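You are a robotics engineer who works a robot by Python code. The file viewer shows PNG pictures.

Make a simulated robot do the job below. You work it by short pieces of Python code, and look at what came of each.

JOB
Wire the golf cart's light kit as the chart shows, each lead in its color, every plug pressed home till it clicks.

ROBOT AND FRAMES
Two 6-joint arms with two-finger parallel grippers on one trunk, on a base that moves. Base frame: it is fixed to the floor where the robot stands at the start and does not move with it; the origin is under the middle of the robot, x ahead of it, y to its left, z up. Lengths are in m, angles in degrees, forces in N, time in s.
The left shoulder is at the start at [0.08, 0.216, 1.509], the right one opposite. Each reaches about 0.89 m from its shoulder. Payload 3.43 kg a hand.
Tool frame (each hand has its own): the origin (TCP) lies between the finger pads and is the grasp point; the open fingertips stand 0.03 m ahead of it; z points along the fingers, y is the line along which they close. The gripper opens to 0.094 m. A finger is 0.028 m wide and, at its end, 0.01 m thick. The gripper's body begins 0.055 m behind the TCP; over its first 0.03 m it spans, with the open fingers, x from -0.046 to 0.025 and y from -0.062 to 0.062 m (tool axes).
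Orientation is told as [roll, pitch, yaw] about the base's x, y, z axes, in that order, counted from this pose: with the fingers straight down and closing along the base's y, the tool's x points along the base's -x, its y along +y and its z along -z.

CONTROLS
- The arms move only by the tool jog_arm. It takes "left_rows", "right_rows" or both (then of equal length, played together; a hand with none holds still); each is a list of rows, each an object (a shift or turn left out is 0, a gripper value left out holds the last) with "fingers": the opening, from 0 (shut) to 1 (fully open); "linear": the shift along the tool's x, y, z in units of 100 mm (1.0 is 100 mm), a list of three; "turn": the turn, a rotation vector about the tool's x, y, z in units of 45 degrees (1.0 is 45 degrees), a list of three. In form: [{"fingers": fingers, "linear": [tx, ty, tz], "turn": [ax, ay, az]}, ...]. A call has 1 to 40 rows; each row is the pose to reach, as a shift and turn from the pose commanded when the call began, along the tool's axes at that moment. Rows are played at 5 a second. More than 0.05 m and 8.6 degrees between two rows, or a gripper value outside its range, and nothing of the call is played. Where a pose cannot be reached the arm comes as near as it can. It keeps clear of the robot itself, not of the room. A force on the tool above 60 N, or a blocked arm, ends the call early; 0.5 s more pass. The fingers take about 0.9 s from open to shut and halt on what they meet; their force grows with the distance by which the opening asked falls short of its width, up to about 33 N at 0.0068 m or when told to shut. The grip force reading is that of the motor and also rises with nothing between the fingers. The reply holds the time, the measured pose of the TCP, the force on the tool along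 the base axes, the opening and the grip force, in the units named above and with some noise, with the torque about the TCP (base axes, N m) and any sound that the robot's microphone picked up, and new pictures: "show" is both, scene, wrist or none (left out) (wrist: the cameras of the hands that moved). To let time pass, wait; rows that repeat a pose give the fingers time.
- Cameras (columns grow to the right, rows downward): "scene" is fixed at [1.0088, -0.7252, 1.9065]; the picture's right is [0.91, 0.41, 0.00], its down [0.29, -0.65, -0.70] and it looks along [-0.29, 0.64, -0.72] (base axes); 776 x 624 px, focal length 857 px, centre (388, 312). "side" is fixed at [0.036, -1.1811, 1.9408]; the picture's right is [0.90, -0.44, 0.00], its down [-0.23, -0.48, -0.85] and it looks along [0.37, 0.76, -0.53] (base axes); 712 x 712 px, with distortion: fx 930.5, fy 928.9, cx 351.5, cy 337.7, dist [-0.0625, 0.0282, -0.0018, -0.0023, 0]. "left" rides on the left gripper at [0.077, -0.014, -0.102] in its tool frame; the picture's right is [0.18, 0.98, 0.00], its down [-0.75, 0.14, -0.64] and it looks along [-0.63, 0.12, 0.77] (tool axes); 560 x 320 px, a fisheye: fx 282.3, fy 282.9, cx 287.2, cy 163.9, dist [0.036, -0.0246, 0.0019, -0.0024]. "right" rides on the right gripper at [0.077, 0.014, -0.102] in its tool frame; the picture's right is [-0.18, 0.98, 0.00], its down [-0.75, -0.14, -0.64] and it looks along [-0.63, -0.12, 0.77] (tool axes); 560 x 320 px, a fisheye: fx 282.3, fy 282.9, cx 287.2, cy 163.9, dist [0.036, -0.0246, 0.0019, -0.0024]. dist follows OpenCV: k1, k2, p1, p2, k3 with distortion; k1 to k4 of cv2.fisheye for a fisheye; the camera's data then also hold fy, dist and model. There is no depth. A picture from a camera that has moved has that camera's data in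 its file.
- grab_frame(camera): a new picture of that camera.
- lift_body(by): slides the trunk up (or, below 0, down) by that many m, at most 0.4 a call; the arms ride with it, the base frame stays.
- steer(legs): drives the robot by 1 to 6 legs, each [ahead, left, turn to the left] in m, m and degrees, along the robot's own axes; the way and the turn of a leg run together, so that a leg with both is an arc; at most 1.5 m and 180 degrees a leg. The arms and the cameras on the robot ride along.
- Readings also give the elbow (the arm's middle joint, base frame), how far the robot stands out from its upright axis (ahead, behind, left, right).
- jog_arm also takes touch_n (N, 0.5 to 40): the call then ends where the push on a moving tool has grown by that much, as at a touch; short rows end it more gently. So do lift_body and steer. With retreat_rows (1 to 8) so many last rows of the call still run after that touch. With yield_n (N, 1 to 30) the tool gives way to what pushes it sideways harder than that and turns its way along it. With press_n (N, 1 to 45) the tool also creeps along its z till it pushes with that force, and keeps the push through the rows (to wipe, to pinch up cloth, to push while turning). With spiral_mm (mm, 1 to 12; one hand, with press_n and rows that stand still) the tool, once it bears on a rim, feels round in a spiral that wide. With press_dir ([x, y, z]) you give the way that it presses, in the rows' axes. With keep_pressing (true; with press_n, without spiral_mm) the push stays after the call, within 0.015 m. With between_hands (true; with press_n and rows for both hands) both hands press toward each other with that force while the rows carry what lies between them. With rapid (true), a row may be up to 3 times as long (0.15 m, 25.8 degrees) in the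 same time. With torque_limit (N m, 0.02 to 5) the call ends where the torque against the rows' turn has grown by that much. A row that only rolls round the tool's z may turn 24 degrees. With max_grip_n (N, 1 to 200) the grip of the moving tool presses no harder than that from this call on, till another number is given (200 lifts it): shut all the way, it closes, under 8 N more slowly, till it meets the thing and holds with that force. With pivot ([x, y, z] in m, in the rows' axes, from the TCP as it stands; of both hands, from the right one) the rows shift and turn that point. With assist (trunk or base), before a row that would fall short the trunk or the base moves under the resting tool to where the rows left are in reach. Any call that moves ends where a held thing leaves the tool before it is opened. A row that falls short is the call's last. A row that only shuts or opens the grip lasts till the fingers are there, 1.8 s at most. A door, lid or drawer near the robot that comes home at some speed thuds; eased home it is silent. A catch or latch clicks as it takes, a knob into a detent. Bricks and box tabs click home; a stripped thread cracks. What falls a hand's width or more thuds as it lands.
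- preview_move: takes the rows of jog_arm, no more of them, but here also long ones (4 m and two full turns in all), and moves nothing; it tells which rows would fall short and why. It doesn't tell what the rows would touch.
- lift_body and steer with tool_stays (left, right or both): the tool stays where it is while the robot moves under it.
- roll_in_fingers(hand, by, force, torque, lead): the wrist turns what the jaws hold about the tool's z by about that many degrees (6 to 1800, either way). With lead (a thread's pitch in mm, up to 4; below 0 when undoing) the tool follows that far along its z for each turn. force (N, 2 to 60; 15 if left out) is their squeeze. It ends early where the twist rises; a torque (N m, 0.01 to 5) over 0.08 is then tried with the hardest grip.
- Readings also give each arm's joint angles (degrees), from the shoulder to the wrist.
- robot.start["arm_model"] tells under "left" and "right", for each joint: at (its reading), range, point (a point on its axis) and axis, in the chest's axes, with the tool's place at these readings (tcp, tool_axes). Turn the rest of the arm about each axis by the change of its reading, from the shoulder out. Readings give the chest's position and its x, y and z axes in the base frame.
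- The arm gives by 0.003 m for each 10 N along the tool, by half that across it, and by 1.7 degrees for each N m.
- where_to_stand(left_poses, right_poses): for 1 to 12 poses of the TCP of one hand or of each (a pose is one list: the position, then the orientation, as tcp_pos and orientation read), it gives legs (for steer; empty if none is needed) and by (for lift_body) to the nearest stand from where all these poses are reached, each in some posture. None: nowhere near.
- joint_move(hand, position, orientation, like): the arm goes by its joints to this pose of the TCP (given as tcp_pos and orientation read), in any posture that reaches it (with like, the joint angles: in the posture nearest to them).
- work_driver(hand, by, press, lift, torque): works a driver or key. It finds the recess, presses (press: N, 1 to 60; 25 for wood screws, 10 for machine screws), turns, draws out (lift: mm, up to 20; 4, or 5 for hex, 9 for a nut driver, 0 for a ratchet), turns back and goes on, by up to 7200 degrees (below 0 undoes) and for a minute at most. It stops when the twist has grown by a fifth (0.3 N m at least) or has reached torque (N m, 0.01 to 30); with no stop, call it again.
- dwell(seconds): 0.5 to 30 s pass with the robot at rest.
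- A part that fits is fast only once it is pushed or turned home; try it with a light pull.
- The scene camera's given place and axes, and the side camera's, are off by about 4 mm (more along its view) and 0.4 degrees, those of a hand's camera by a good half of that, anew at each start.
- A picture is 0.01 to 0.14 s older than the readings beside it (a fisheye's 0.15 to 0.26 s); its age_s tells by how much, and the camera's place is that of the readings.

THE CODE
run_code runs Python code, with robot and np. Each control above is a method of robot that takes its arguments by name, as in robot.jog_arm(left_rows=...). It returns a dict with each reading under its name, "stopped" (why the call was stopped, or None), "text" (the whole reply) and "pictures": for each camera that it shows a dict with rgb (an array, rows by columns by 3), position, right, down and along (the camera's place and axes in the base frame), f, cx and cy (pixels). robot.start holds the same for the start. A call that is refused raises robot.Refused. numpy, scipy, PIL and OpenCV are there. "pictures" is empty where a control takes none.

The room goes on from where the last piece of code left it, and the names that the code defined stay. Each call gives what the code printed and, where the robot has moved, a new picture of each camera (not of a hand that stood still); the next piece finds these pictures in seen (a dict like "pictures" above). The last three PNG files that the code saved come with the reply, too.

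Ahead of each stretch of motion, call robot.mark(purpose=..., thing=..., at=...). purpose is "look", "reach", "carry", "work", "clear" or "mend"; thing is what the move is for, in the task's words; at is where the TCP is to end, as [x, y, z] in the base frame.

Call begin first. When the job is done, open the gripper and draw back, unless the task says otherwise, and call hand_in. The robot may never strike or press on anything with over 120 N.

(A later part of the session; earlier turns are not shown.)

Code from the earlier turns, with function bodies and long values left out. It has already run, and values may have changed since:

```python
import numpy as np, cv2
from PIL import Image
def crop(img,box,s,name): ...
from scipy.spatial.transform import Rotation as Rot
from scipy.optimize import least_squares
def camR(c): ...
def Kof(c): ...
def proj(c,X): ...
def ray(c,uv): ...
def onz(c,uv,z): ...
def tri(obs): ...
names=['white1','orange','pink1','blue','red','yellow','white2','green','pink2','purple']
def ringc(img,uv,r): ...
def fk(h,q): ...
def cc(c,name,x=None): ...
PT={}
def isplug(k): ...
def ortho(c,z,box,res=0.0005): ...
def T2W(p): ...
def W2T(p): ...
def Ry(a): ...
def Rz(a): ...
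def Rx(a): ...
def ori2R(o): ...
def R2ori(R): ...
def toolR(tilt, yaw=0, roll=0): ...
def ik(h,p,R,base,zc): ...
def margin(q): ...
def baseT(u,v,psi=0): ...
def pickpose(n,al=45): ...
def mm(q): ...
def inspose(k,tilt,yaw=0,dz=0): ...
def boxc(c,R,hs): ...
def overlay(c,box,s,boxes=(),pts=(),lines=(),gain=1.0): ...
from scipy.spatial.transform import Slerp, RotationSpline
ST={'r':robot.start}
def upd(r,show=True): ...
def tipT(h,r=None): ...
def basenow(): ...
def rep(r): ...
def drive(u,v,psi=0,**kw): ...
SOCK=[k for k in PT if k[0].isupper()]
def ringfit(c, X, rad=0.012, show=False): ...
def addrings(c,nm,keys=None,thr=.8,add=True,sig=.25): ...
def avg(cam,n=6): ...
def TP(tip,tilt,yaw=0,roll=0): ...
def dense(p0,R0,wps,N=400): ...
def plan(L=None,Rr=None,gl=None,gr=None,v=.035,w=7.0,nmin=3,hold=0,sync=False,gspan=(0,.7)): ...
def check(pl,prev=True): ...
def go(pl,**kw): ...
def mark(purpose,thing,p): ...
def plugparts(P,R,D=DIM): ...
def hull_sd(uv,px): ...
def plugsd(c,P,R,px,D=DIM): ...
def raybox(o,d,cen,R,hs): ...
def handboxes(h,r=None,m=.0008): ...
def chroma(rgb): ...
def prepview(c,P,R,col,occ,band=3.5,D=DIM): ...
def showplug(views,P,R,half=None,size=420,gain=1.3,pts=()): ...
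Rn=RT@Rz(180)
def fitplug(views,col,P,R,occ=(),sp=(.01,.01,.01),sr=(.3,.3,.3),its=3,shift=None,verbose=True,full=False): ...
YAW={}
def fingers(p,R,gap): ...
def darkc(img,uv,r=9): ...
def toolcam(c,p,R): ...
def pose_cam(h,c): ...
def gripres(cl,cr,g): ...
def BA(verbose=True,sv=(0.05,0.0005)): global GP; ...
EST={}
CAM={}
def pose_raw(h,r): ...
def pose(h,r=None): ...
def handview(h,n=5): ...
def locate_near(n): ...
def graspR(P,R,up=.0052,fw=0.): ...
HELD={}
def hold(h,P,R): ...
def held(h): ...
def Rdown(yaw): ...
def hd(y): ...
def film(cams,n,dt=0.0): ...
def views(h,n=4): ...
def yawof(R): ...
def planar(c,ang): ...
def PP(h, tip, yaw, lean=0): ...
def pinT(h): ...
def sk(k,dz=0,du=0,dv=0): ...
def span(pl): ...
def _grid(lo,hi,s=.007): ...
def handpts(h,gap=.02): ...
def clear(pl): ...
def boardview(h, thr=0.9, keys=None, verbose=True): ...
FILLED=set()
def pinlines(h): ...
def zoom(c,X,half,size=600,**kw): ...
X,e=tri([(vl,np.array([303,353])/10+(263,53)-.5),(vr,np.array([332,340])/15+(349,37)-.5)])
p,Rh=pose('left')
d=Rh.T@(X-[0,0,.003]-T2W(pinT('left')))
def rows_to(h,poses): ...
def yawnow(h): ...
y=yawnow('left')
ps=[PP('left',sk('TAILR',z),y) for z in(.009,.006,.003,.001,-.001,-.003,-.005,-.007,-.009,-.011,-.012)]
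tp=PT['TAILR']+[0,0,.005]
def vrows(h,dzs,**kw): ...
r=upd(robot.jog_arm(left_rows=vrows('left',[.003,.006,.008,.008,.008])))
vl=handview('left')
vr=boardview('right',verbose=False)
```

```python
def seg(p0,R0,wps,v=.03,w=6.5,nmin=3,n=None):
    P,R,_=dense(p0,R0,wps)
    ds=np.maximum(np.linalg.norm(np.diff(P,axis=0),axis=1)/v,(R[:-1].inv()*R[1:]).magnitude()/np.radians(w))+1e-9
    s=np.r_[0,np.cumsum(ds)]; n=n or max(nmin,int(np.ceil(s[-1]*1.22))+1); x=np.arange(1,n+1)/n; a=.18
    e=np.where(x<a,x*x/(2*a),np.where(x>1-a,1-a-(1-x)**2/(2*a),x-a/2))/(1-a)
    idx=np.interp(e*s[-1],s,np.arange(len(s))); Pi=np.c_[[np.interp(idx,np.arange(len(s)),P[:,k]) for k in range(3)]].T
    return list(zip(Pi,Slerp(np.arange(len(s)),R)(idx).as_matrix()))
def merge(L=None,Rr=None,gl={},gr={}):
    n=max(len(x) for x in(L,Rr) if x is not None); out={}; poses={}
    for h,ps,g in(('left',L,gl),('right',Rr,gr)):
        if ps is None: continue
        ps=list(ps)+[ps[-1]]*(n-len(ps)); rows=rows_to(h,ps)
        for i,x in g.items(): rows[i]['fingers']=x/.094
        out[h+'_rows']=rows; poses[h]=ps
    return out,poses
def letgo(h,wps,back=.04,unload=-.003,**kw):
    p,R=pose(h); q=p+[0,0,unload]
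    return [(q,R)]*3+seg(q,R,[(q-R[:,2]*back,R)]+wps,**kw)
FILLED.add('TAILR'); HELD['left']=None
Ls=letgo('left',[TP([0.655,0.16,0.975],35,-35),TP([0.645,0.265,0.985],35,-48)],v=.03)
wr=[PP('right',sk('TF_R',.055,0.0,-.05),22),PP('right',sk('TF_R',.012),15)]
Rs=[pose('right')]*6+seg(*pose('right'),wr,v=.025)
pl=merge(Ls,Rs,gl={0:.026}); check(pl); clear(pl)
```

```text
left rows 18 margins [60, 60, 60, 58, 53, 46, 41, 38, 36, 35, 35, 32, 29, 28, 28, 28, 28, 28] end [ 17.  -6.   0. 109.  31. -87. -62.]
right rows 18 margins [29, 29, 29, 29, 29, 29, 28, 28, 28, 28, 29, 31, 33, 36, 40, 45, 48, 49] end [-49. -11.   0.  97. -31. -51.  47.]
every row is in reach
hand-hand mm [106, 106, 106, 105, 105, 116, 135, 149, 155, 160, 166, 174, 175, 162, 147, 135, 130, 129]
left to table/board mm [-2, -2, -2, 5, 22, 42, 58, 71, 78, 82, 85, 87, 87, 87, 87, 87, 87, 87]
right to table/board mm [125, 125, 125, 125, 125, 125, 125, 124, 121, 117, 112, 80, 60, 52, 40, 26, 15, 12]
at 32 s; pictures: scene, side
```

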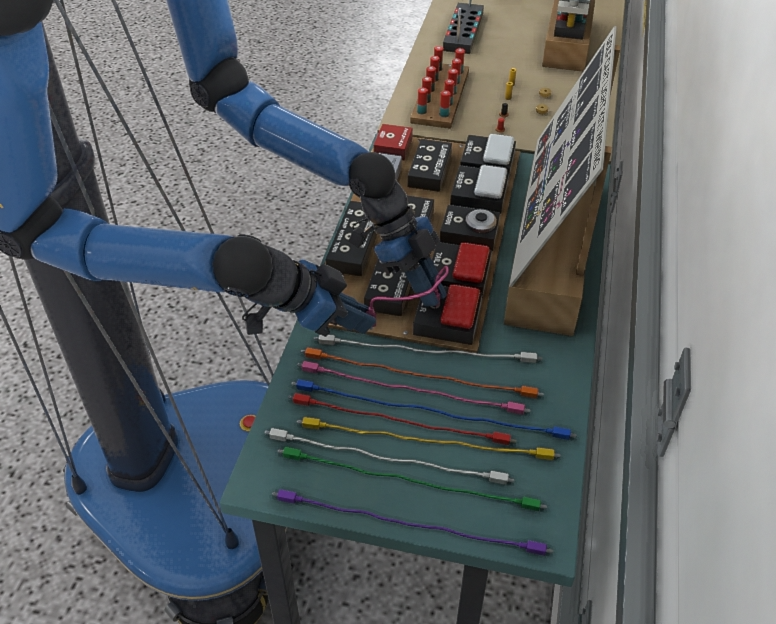

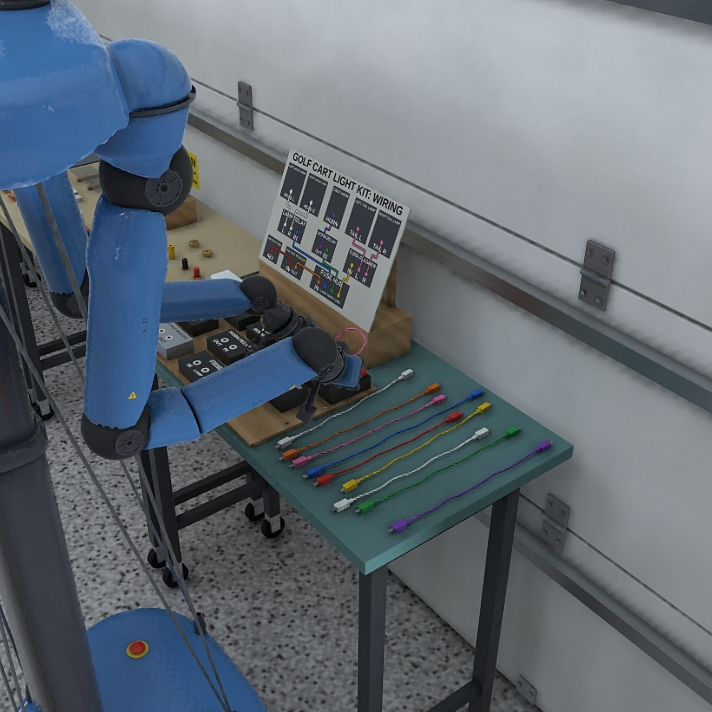

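```python
mark('carry','pink lead to TURN FLASHER R',wr[-1][0]); r=go(pl)
def pinlook(h,k,others=('other',)):
    o='left' if h=='right' else 'right'
    handview(h); handview(o); a=boardview(h); b=boardview(o); vs=[a,b,cc(avg('scene',3),'scene')]
    print('pin - socket',((pinT(h)-sk(k))*1e3).round(1))
    tp=T2W(pinT(h)); ax=[np.array([PT[k],PT[k]+[0,0,.03]])]; ims=[]
    for c in vs:
        hh=int(max(12,c['f']*.018/np.linalg.norm(tp-c['position'])))
        u=proj(c,tp)[0]; box=(int(u[0])-hh,int(u[1])-hh,int(u[0])+hh,int(u[1])+hh); s=460/(2*hh); BOX[len(ims)]=(c,box,s)
        a_=np.arange(25)*np.pi/12; d=tp+[0,0,.003]-c['position']; e1=np.cross(d,[0,0,1]); e1/=np.linalg.norm(e1); e2=np.cross(d,e1); e2/=np.linalg.norm(e2)
        circ=tp+[0,0,.003]+.003*(np.outer(np.cos(a_),e1)+np.outer(np.sin(a_),e2))
        ims.append(np.vstack([cv2.resize(overlay(c,box,s,gain=1.7,**kw),(460,460)) for kw in({},dict(lines=ax+[circ]))]))
    Image.fromarray(np.hstack(ims)).save('a.png'); return vs
BOX={}
vs=pinlook('right','TF_R')
```

```text
t 35.5 stopped: None ["left joints allow a turn about the tool's z of: [110.0, -230.0]", "right joints allow a turn about the tool's z of: [120.0, -220.0]"] base [0.1748 0.0572] 0.2 zc 1.5082
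  l tip [0.6433 0.2644 0.9879] ori [  0.3 -35.5 -48.3] F [-0.8 -0.8  0.4] gap 0.0261 0.0 q [ 16  -7   0 110  32 -86 -62]
  r tip [0.5969 0.103  0.9236] ori [  0.  -45.1  15.4] F [-0.4  0.1  0.3] gap 0.0115 33.3 q [-49 -11   0  98 -31 -51  46]
right rings [] corr deg [0. 0. 0.] mm [0. 0. 0.] res []
left rings ['HORN', 'TAILL', 'TF_IN', 'TF_L', 'TF_R'] corr deg [ 0.   -0.    0.03] mm [-0.2 -0.6 -0.7] res [-0.3 -0.4  0.2  0.4  0.1 -0.   0.1  0.  -0.  -0.1]
pin - socket [-2.9  0.2 12. ]
at 36 s; pictures: scene, right, left, side, a.png
```

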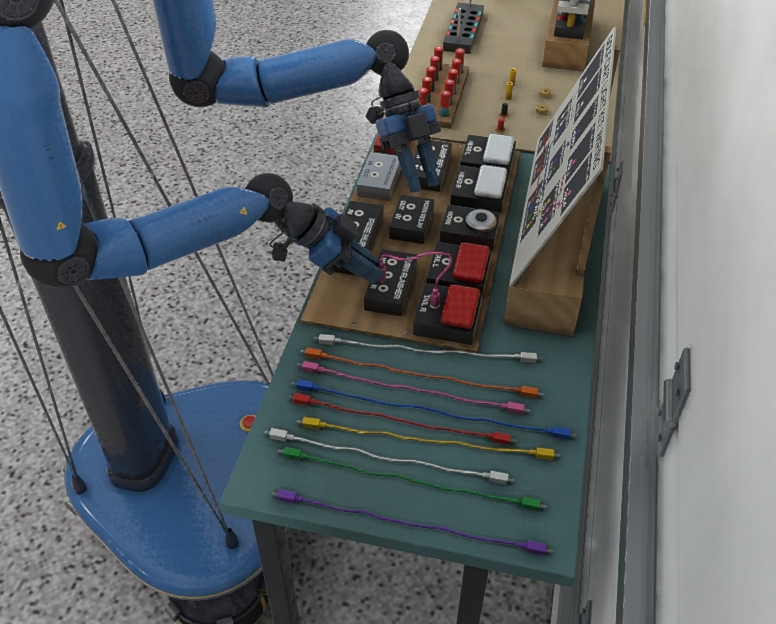

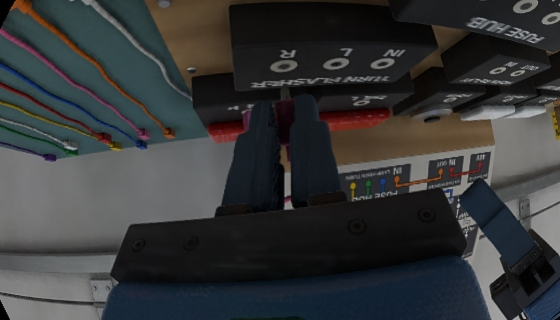

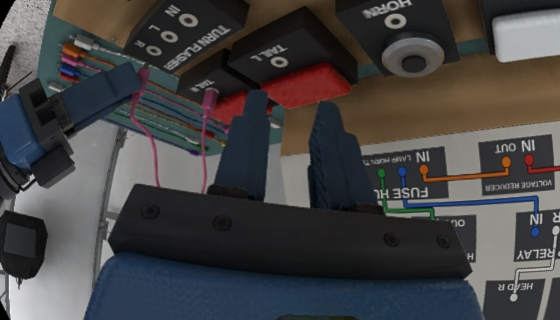

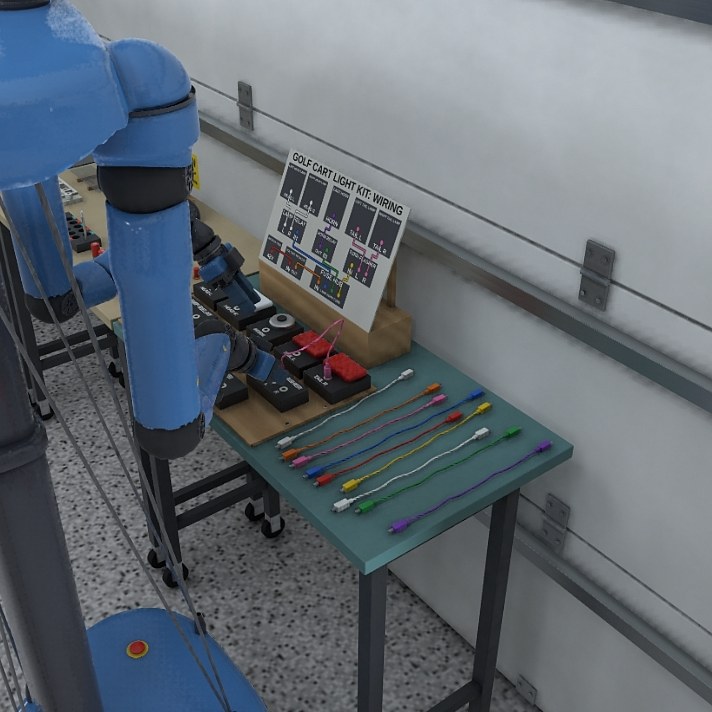

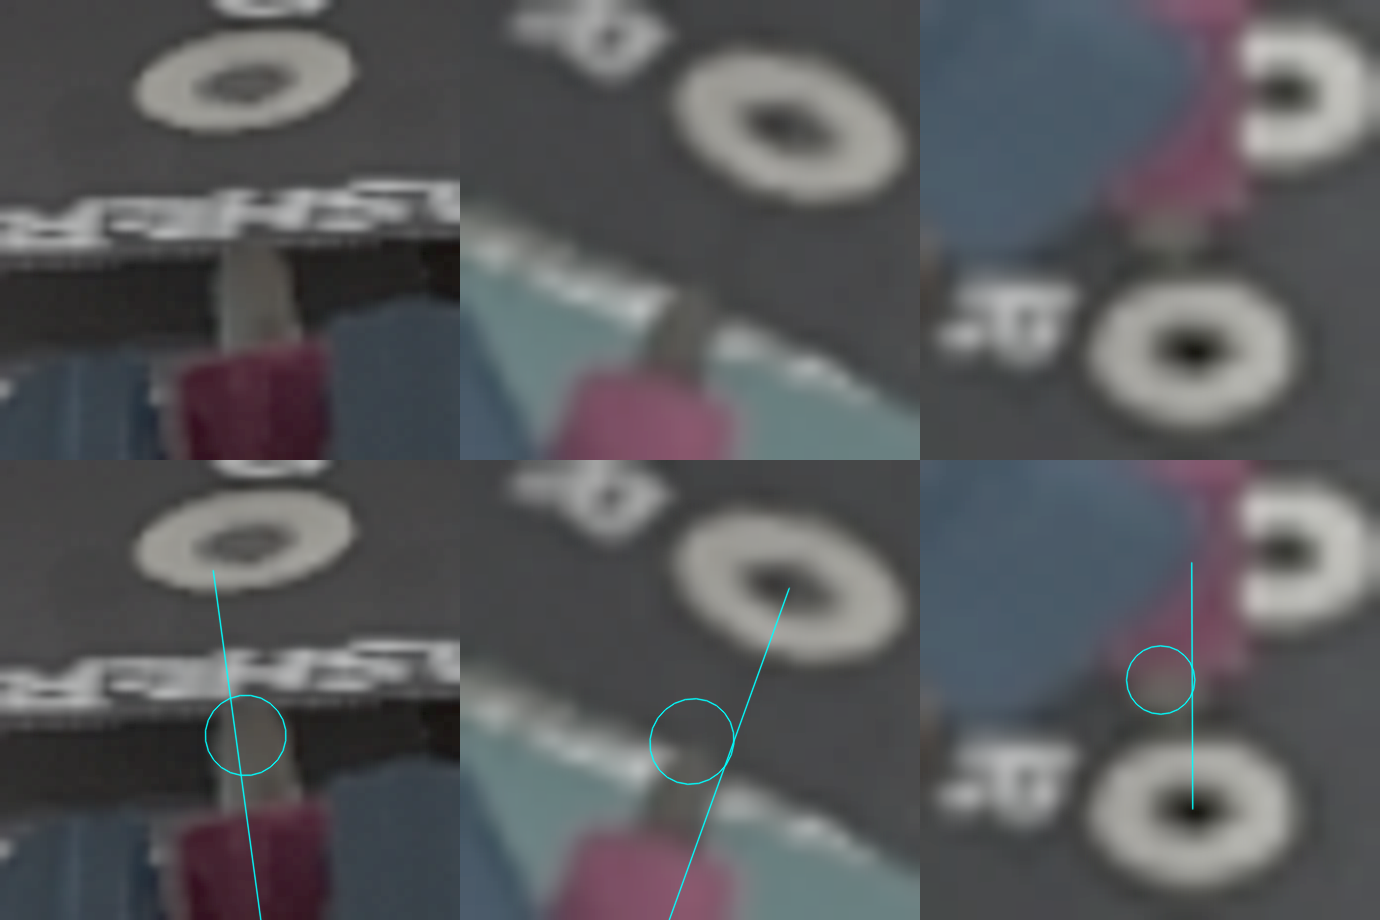

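```python
def boardview(h,thr=.88,keys=None,verbose=True):
    c=cc(CAM[h],h); x=np.zeros(6)
    for rad,th in((.021,thr-.04),(.012,thr)):
        o={}; c1=cc(c,h,x)
        for k in keys or SOCK:
            if k in FILLED: continue
            f=ringfit(c1,PT[k],rad=rad)
            if f and f[1]>th: o[k]=f
        ks=list(o); X=np.array([PT[k] for k in ks]).reshape(-1,3); uv=np.array([o[k][0] for k in ks]).reshape(-1,2)
        def res(x): return np.r_[((proj(cc(c,h,x),X)-uv)/.25).ravel() if ks else [],x[:3]/np.radians(.25),x[3:]/.002]
        s=least_squares(res,x,x_scale=1e-3,loss='soft_l1'); x=s.x
    c2=cc(c,h,x)
    if verbose: print(h,'rings',ks,'corr deg',np.degrees(s.x[:3]).round(2),'mm',(W2T(c2['position']-c['position'])*1e3).round(1),'res',s.fun[:-6].round(1))
    p,R=pose(h); Q=camR(c2).T@camR(c); EST[h]=(ST['r'],(c2['position']+Q@(p-c['position']),Q@R))
    return c2
vs=pinlook('right','TF_R')
```

```text
right rings ['HR_IN', 'HR_OUT', 'TF_IN', 'TF_L', 'TF_R'] corr deg [ 0.1   0.14 -0.14] mm [ 0.8 -2.3  1.5] res [-0.1  0.2  0.1  0.   0.2 -0.1 -0.1  0.1 -0.1 -0.1]
left rings ['HORN', 'TAILL', 'TF_IN', 'TF_L', 'TF_R'] corr deg [ 0.03 -0.    0.04] mm [-0.3 -0.6 -0.9] res [-0.2 -0.2  0.2  0.4  0.  -0.   0.   0.  -0.1 -0.1]
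pin - socket [-2.  -2.4 13.7]
at 36 s; pictures: a.png
```

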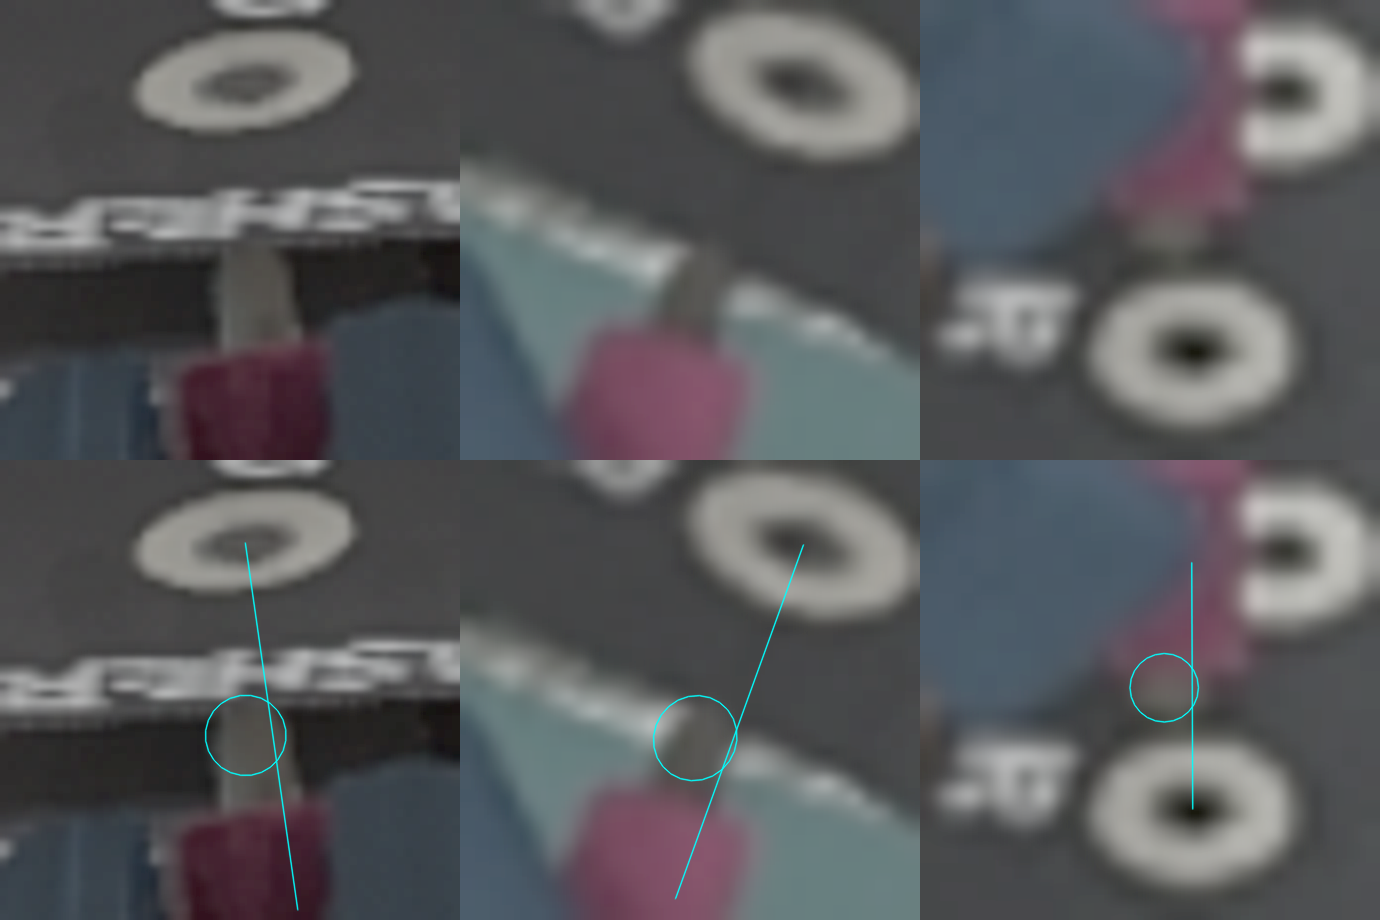

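```python
HELD['right']=(HELD['right'][0]+[0,.0004,0],HELD['right'][1])
def heard(r): return [l for l in r['text'].split('\n') if l.startswith('heard')]
def jog(h,rows,**kw): return upd(robot.jog_arm(**{h+'_rows':rows},**kw),False)
def brief(h,k,r):
    handview(h,2); boardview(h,verbose=False); d=(pinT(h)-sk(k))*1e3
    print('t',r['time_s'],'pin-socket',d.round(1),'F',W2T(r[h+'_force']).round(1),heard(r),'STOP' if r['stopped'] else '','gap',r[h+'_finger_gap']); return d
def insert(h,k,thing,press=.0115):
    y=yawnow(h); z0=(pinT(h)-sk(k))[2]; e=(pinT(h)-sk(k))*[1,1,0]
    zs=[z0*.78,z0*.52,z0*.27,.0008,-.0015,-.0035,-.005]; fs=[.45,.05,0,0,0,0,0]
    ps=[PP(h,sk(k,z)+e*f,y) for z,f in zip(zs,fs)]
    mark('work',thing,PP(h,sk(k,-.01),y)[0]); FILLED.add(k)
    r=jog(h,rows_to(h,ps),touch_n=7); d=brief(h,k,r)
    if d[2]>-2.8: print('NOT IN'); FILLED.discard(k); return False
    r=jog(h,vrows(h,-np.arange(1,7)/6*press),touch_n=25); d=brief(h,k,r)
    if not heard(r): print('NO SNAP'); return False
    fz=r[h+'_force'][2]; up=(fz+4.5)/2.05e3
    r=jog(h,vrows(h,[up*.4,up*.8,up,up])); d2=brief(h,k,r)
    ok=(r[h+'_force'][2]<-2) and d2[2]-d[2]<1.8 and not heard(r); print('HOLDS' if ok else 'CHECK PULL'); return ok
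ok=insert('right','TF_R','pink lead plug into TURN FLASHER R')
def seatlook(h,k):
    o='left' if h=='right' else 'right'; handview(o); b=boardview(o,verbose=False); a=cc(CAM[h],h); tp=PT[k]+[0,0,.006]
    Image.fromarray(np.hstack([zoom(c,tp,int(max(12,c['f']*.02/np.linalg.norm(tp-c['position']))),460,gain=1.7) for c in(a,b,cc(avg('scene',3),'scene'))])).save('a.png')
seatlook('right','TF_R')
```

```text
t 37.2 pin-socket [ 1.2  0.5 -3.3] F [ 1.5 -3.1  5.1] []  gap 0.0115
t 38.7 pin-socket [  0.2   0.2 -10.1] F [-2.6 -6.  17.7] ['heard: snap']  gap 0.0115
t 39.6 pin-socket [ 0.2  0.1 -9.8] F [-1.5 -1.2 -7.2] []  gap 0.0115
HOLDS
box (252, 76, 320, 144) scale 6.764705882352941
box (133, 37, 169, 73) scale 12.777777777777779
box (370, 273, 394, 297) scale 19.166666666666668
at 40 s; pictures: scene, right, side, a.png
```

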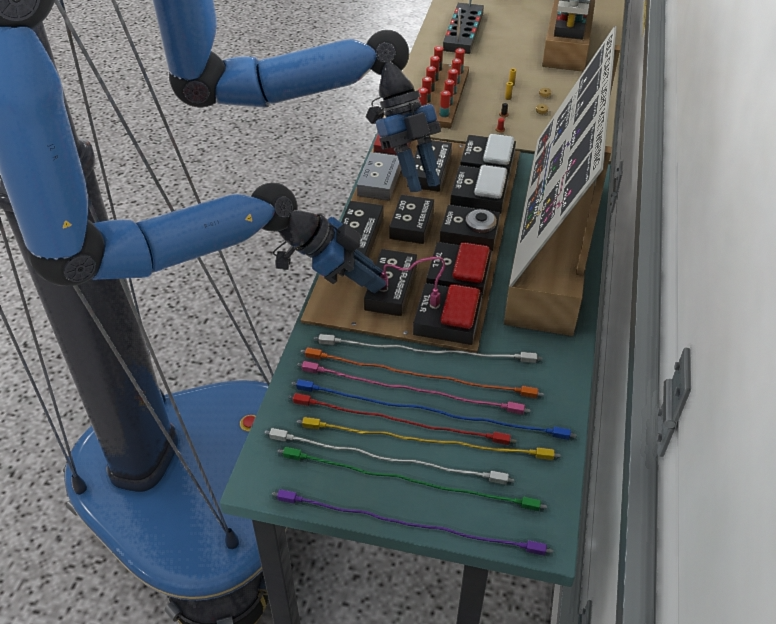

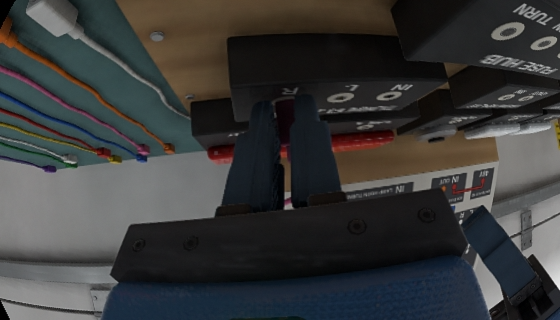

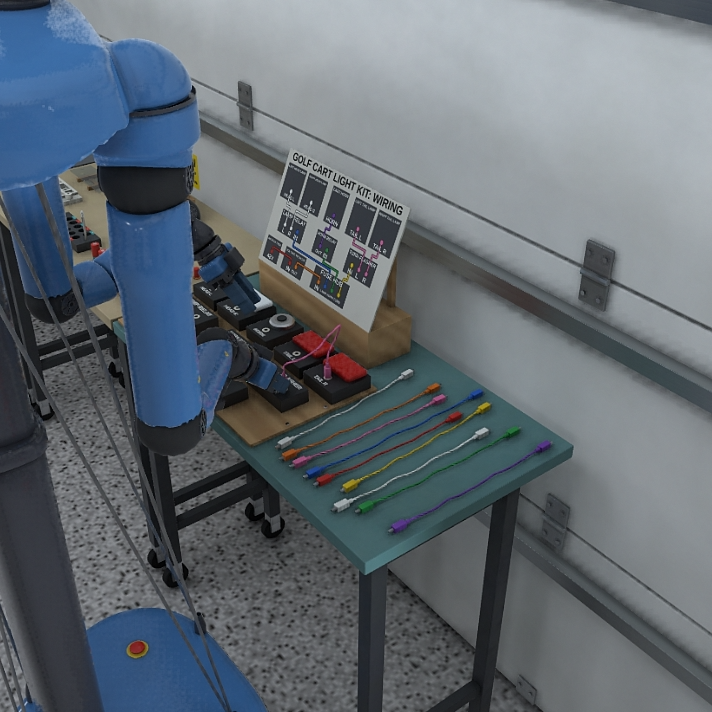

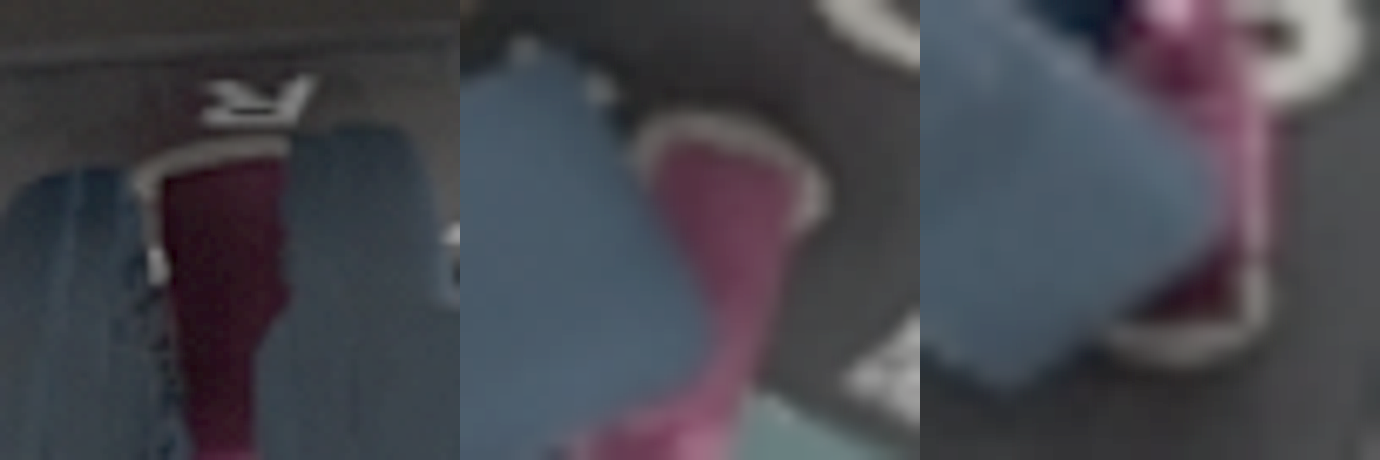

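```python
HELD['right']=None
def prepick(n,du=.03,dz=.026,tilt=-45): return TP(W2T(PT[n+'_n'])+[du,0,dz+.005],tilt,YAW[n])
c=W2T(PT['pink1_n'])
wr=[TP([0.575,0.02,0.965],30,8),TP([0.605,c[1]+.01,0.945],-8,0),TP(c+[.06,0,.05],-33,YAW['pink1']),prepick('pink1',.028,.022)]
Rs=letgo('right',wr,back=.035,v=.03,w=7)
pl=merge(None,Rs,gr={0:.021}); check(pl); clear(pl)
b,zc=basenow()
for t,y in(([.72,-.12,1.25],45),([.70,-.12,1.23],45),([.73,-.13,1.25],40),([.70,-.13,1.21],50)):
    print(t,y,ik('right',*TP(t,45,y),b,zc).round(),ik('left',*TP(np.array(t)+[.03,.02,-.246],35,y-95),b,zc).round())
```

```text
right rows 23 margins [54, 54, 54, 53, 51, 46, 41, 35, 32, 31, 30, 23, 17, 12, 7, 3, 1, 0, 0, 0, 0, 0, 0] end [  -9.   25.    0.   46.   11. -114.   14.]
right hand would fall short: row 19 (row 19: joint 5 at its end (1 is at the shoulder); short by 0.011 m and 6.0 degrees; another posture of the arm reaches the last pose; with assist the robot looks for a place from which the rows are in reach)
hand-hand mm [133, 133, 133, 135, 139, 142, 144, 155, 172, 188, 202, 216, 228, 236, 242, 246, 250, 252, 254, 255, 256, 257, 257]
right to table/board mm [0, 0, 0, 2, 9, 23, 42, 57, 67, 95, 105, 103, 101, 99, 94, 87, 77, 65, 52, 40, 31, 25, 23]
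[0.72, -0.12, 1.25] 45 [  13.   18.    0.  128.   40. -112.  -31.] [-34.  22.   0.  76.  10. -65. -18.]
[0.7, -0.12, 1.23] 45 [  14.   13.    0.  131.   40. -111.  -33.] [-35.  19.   0.  77.  10. -63. -17.]
[0.73, -0.13, 1.25] 40 [  13.   18.    0.  128.   37. -110.  -28.] [-33.  25.   0.  71.  14. -65. -25.]
[0.7, -0.13, 1.21] 50 [  17.   13.    0.  126.   44. -110.  -40.] [-37.  20.   0.  73.   5. -58.  -9.]
at 40 s; pictures: scene, side
```

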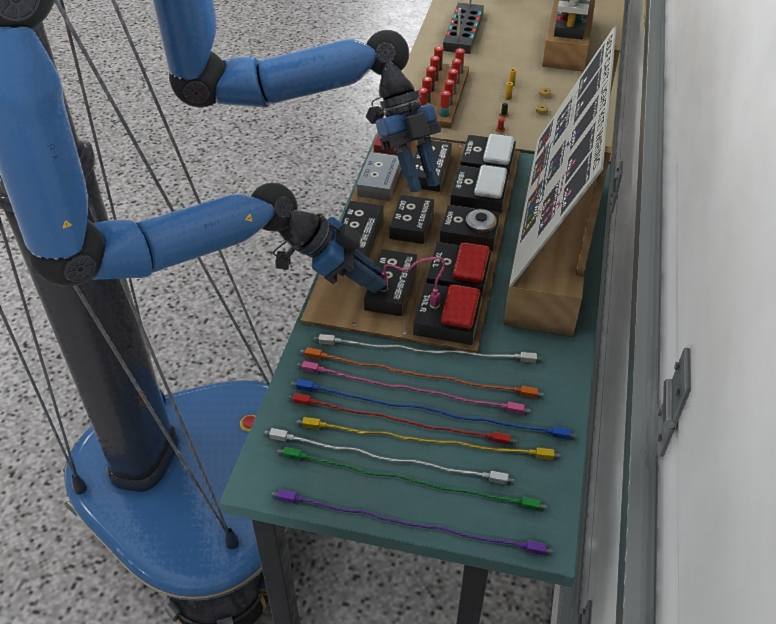

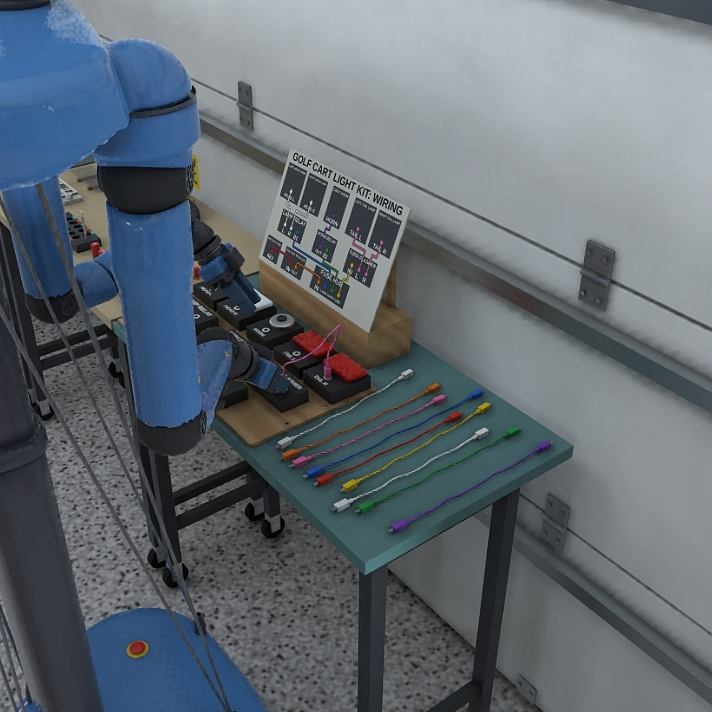

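```python
def reachable(pl): return 'every row' in robot.preview_move(**pl[0])['text']
wr=[TP([0.575,0.02,0.965],30,8),TP([0.61,c[1]+.01,0.945],-6,0),TP(c+[.065,0,.05],-30,YAW['pink1']),prepick('pink1',.032,.022,-43)]
Rs=letgo('right',wr,back=.035,v=.03,w=7)
pl=merge(None,Rs,gr={0:.021}); check(pl,False)
if reachable(pl):
    mark('reach','pink lead',wr[-1][0]); r=go(pl)
    v,P,R=locate_near('pink1'); print(W2T(P),tipT('right'))
    Image.fromarray(showplug([v],P,R,half=70,size=840)).save('a.png')
```

```text
right rows 23 margins [54, 54, 54, 53, 51, 47, 41, 36, 32, 31, 30, 24, 18, 13, 8, 5, 2, 1, 0, 0, 0, 0, 1] end [ -10.   23.    0.   49.   10. -114.   14.]
t 44.5 stopped: None ["right joints allow a turn about the tool's z of: [150.0, -180.0]"] base [0.1748 0.0572] 0.2 zc 1.5072
  l tip [0.6439 0.2646 0.9862] ori [  0.3 -35.4 -48.1] F [ 0.4 -0.2 -0.5] gap 0.0261 0.1 q [ 16  -7   0 110  32 -86 -62]
  r tip [ 0.5565 -0.0656  0.8867] ori [ 0.5 42.8 -3.9] F [-0.1 -0.1 -0.4] gap 0.0211 0.1 q [  -9   23    0   50   10 -114   14]
pink1 d mm [2.3 0.1 0. ] deg [-0.   0.   2.8] sig [0.2 0.1 0. ] [0.1 0.1 0.4] shift,dil [ 0.  -0.   1.2] npx [746] rms 0.17
[ 0.5231 -0.0668  0.8571] [ 0.5574 -0.0666  0.8866]
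at 45 s; pictures: scene, right, side, a.png
```

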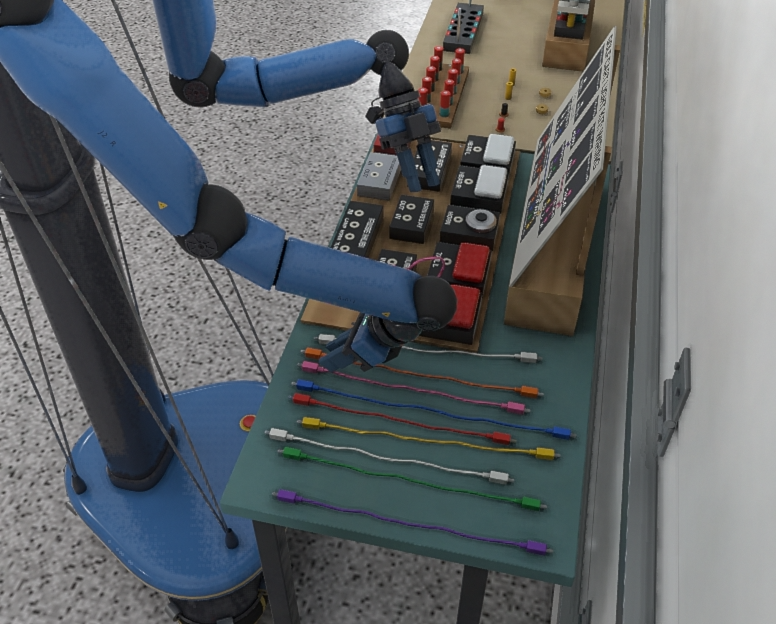

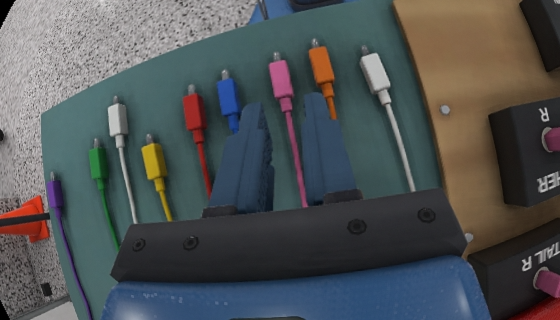

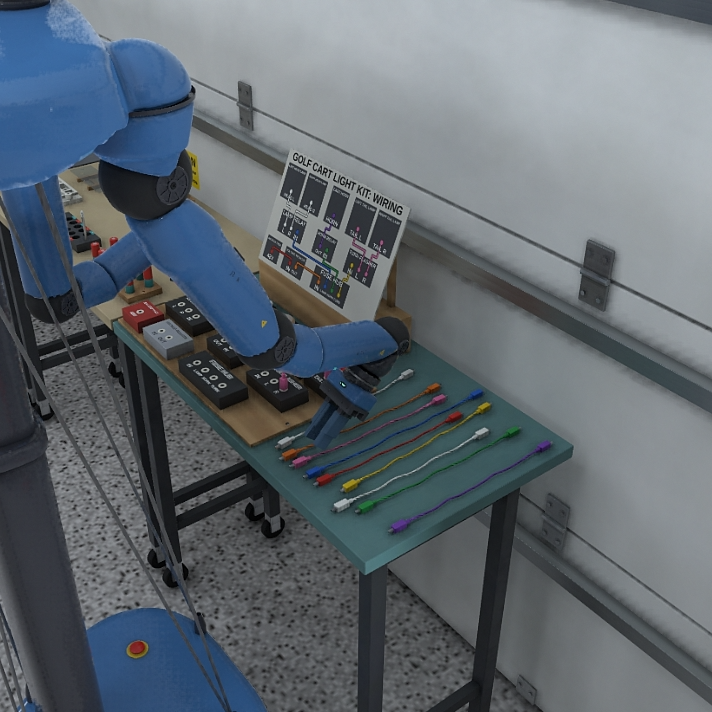

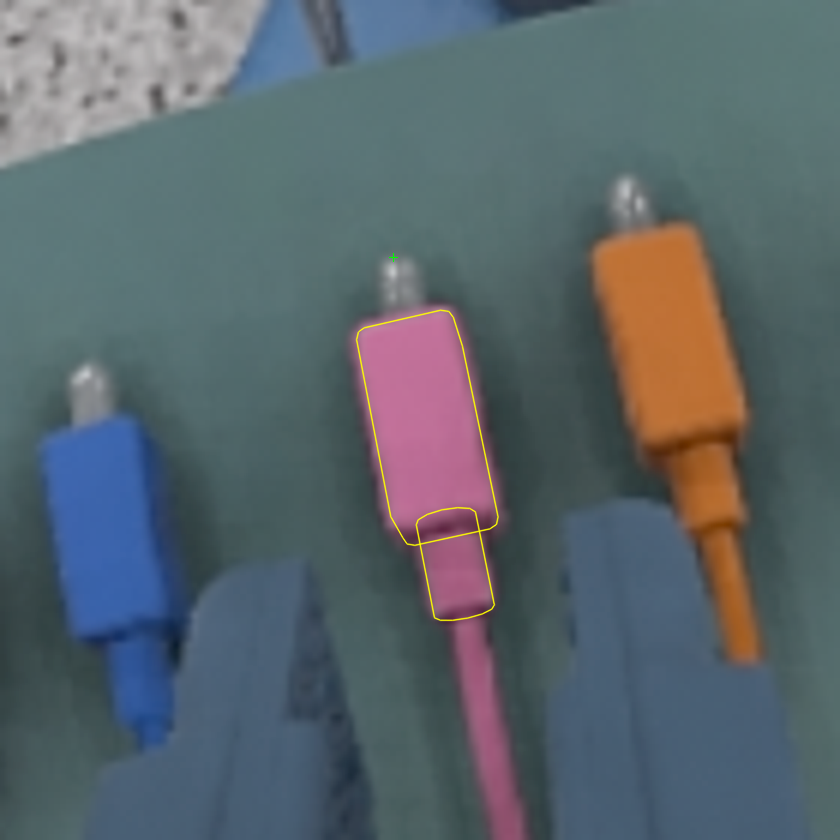

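```python
TAKEN={'pink2'}
def tableview(verbose=True):
    h='right'; c=handview(h,3); occ=handboxes(h); X=[];uv=[];sg=[];ks=[]
    for n in names:
        if n in TAKEN: continue
        u=proj(c,PT[n+'_n'])[0]
        if not(25<u[0]<535 and 15<u[1]<175): continue
        d=ray(c,u)
        if any(np.isfinite(raybox(c['position'],d,*b))[0] for b in occ): continue
        P,R,x=fitplug([c],n,PT[n+'_n'],Rn@Rz(YAW[n]),occ,sp=(1e-5,)*3,sr=(.001,.001,.03),shift=[6],full=True,verbose=False,its=2)
        X.append(PT[n+'_n']); uv.append(u+x[6:8]); sg.append(.9 if n.startswith('white') else .5); ks.append(n)
    X=np.array(X).reshape(-1,3); uv=np.array(uv).reshape(-1,2); sg=np.array(sg)[:,None]
    def res(x): return np.r_[((proj(cc(c,h,x),X)-uv)/sg).ravel() if len(X) else [],x[:3]/np.radians(.15),x[3:]/.0015]
    s=least_squares(res,np.zeros(6),x_scale=1e-3,loss='soft_l1'); c2=cc(c,h,s.x)
    if verbose: print('plugs',ks,'corr mm',(W2T(c2['position']-c['position'])*1e3).round(1),'res',s.fun[:-6].round(1))
    p,R=pose(h); Q=camR(c2).T@camR(c); EST[h]=(ST['r'],(c2['position']+Q@(p-c['position']),Q@R)); return c2
def locate_near(n):
    v=tableview(); P,R=fitplug([v],n,PT[n+'_n'],Rn@Rz(YAW[n]),handboxes('right'),sp=(.005,.005,1e-5),sr=(.001,.001,.1),verbose=False)
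    return v,P,R
def pick(n,thing):
    v,P,R=locate_near(n); g=graspR(P,R,up=.0052); print('plug',W2T(P),'tip',tipT('right'))
    pl=merge(None,seg(*pose('right'),[g],v=.010,w=3))
    if not reachable(pl): check(pl); return False
    mark('reach',thing,g[0]); r=jog('right',pl[0]['right_rows'],touch_n=4)
    v,P,R=locate_near(n); g=graspR(P,R,up=.005); e=W2T(g[0]+.03*g[1][:,2])-tipT('right'); print('left to go mm',(e*1e3).round(1),'F',W2T(r['right_force']).round(1),r['stopped'])
    if r['stopped'] or np.abs(e).max()>.0045: 
        Image.fromarray(showplug([v],P,R,half=70,size=840)).save('a.png'); return False
    return shut(n,g,P,R)
def shut(n,g,P,R):
    rows=rows_to('right',[g,g]); rows[1]['fingers']=0.0
    r=jog('right',rows); TAKEN.add(n); v=tableview(False)
    P,R=fitplug([v],n,P,R,handboxes('right'),sp=(.002,.002,1e-5),sr=(.001,.001,.01),verbose=False); hold('right',P,R)
    HELD['right']=planar(HELD['right'][0],45); HELD['right']=(HELD['right'][0]+[0,.0003,0],HELD['right'][1])
    print('gap',r['right_finger_gap'],r['right_finger_force'],'F',W2T(r['right_force']).round(1),'tip',tipT('right'))
    Image.fromarray(np.hstack([overlay(v,(235,70,335,170),6,gain=1.5),showplug([v],*held('right'),half=50,size=600,gain=1.5)])).save('a.png'); return True
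pick('pink1','pink lead')
```

```text
plugs ['white1', 'orange', 'pink1', 'blue', 'red', 'yellow', 'white2', 'green'] corr mm [ 3.  -0.3  2.3] res [ 0.3  0.2 -0.2  0.7  1.4 -0.4 -0.2  0.6 -0.1  0.1 -0.5 -0.6  1.1 -0.5 -1.   0. ]
plug [ 0.5254 -0.0673  0.8571] tip [ 0.5606 -0.0671  0.8889]
plugs ['white1', 'pink1', 'red', 'white2'] corr mm [ 0.4 -0.5  0.5] res [-0.3 -0.8  0.8  0.1 -2.2  0.6  1.4 -0.3]
left to go mm [ 2.  -0.   1.9] F [-0.1 -0.5  0.6] None
in hand right [-4.1  0.2 33.4] axis [ 0.7058 -0.0054  0.7084] tip [11.4  0.1 49. ]
gap 0.0112 33.4 F [ 0.5 -0.2  1.6] tip [ 0.5244 -0.067   0.8624]
at 48 s; pictures: scene, right, side, a.png
```

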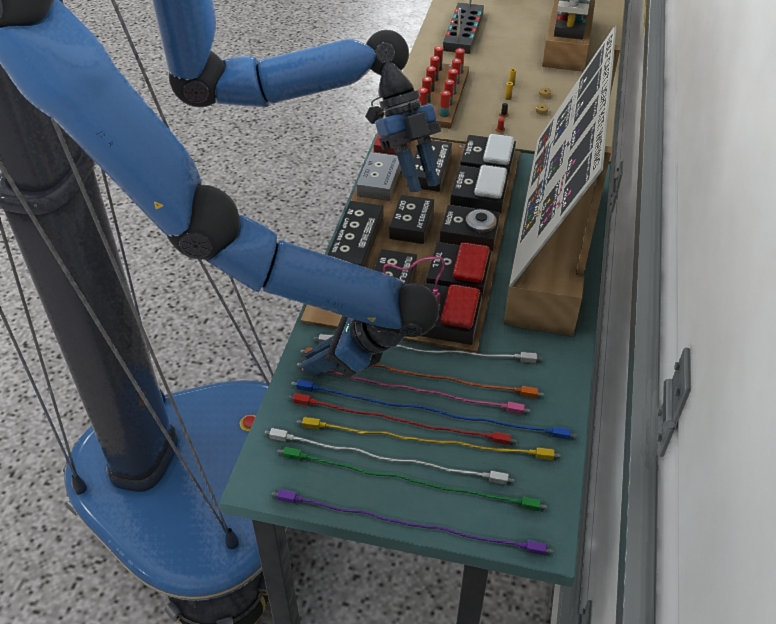

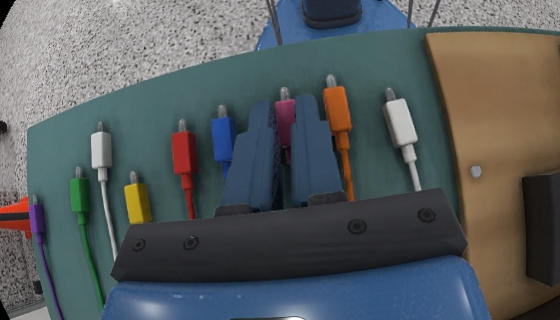

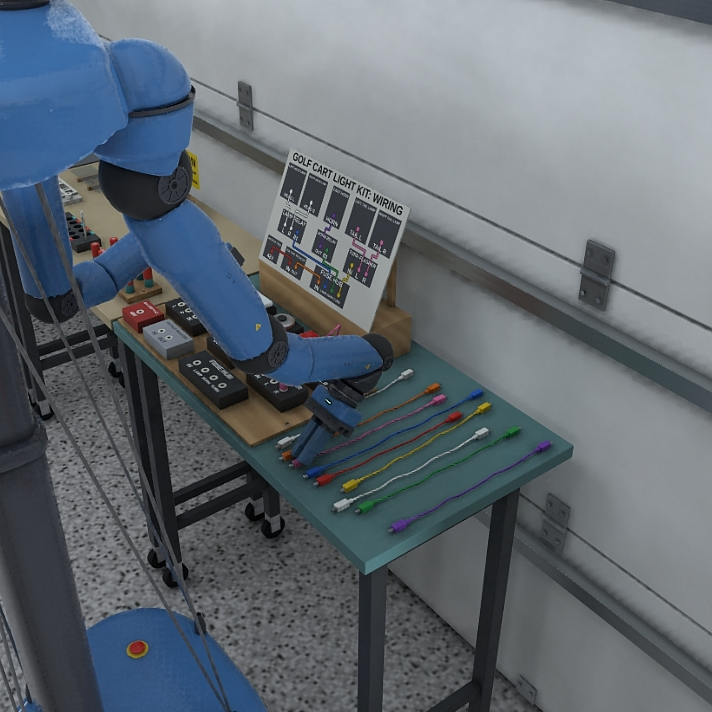

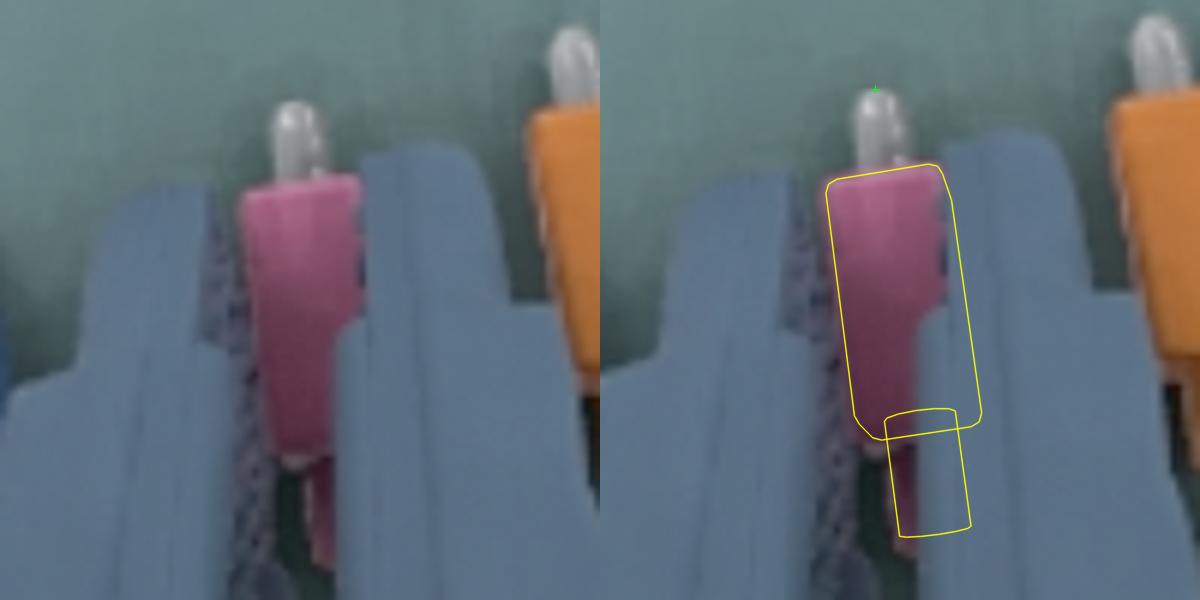

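```python
def liftpath(n,end,yaw=48,via=None):
    c=tipT('right'); y0=YAW[n]; end=np.array(end); f=(end[2]-c[2])
    wp=[TP(c+[.041,0,.031],-30,y0),TP(c+[.135,0,.128],4,y0),TP([end[0]+.012,c[1]+.15*(end[1]-c[1]),end[2]-.06],34,22)]
    if abs(end[1]-c[1])>.07: wp.append(TP([end[0]+.008,c[1]+.55*(end[1]-c[1]),end[2]-.006],42,yaw-8))
    return wp+[TP(end,45,yaw)]
end=np.array([0.71,-0.115,1.225]); wr=liftpath('pink1',end)
Rs=seg(*pose('right'),wr,v=.024,w=6)
Hp=end+[.028,.022,-.245]; yl=-48
wl=[TP([0.65,0.17,1.07],35,yl),TP([0.665,0.04,1.07],35,yl),TP(Hp-.055*hd(yl),35,yl)]
Ls=seg(*pose('left'),wl,v=.03); Ls=[pose('left')]*(len(Rs)+4-len(Ls))+Ls
pl=merge(Ls,Rs,gl={len(Ls)-10:.05}); check(pl); clear(pl)
```

```text
left rows 31 margins [28, 28, 28, 28, 28, 28, 28, 28, 28, 28, 28, 28, 28, 28, 26, 25, 23, 21, 21, 23, 24, 26, 27, 28, 30, 34, 38, 42, 46, 48, 49] end [-32.  11.   0.  89.  10. -66. -17.]
right rows 31 margins [2, 2, 1, 1, 1, 2, 2, 4, 5, 7, 8, 9, 10, 11, 11, 12, 12, 12, 12, 11, 11, 10, 8, 7, 6, 5, 5, 5, 5, 5, 5] end [  13.   14.    0.  127.   41. -110.  -35.]
every row is in reach
hand-hand mm [256, 256, 257, 258, 258, 257, 256, 255, 256, 258, 261, 263, 267, 270, 268, 262, 250, 237, 221, 208, 199, 185, 169, 152, 134, 124, 119, 117, 116, 118, 118]
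left to table/board mm [89, 89, 89, 89, 89, 89, 89, 89, 89, 89, 89, 89, 89, 92, 103, 120, 141, 159, 171, 172, 172, 172, 172, 172, 168, 172, 173, 152, 135, 124, 120]
right to table/board mm [2, 5, 11, 20, 29, 40, 52, 65, 79, 95, 113, 132, 153, 174, 195, 217, 239, 261, 282, 300, 315, 328, 338, 345, 349, 351, 352, 352, 352, 352, 352]
at 48 s; pictures: scene, side
```

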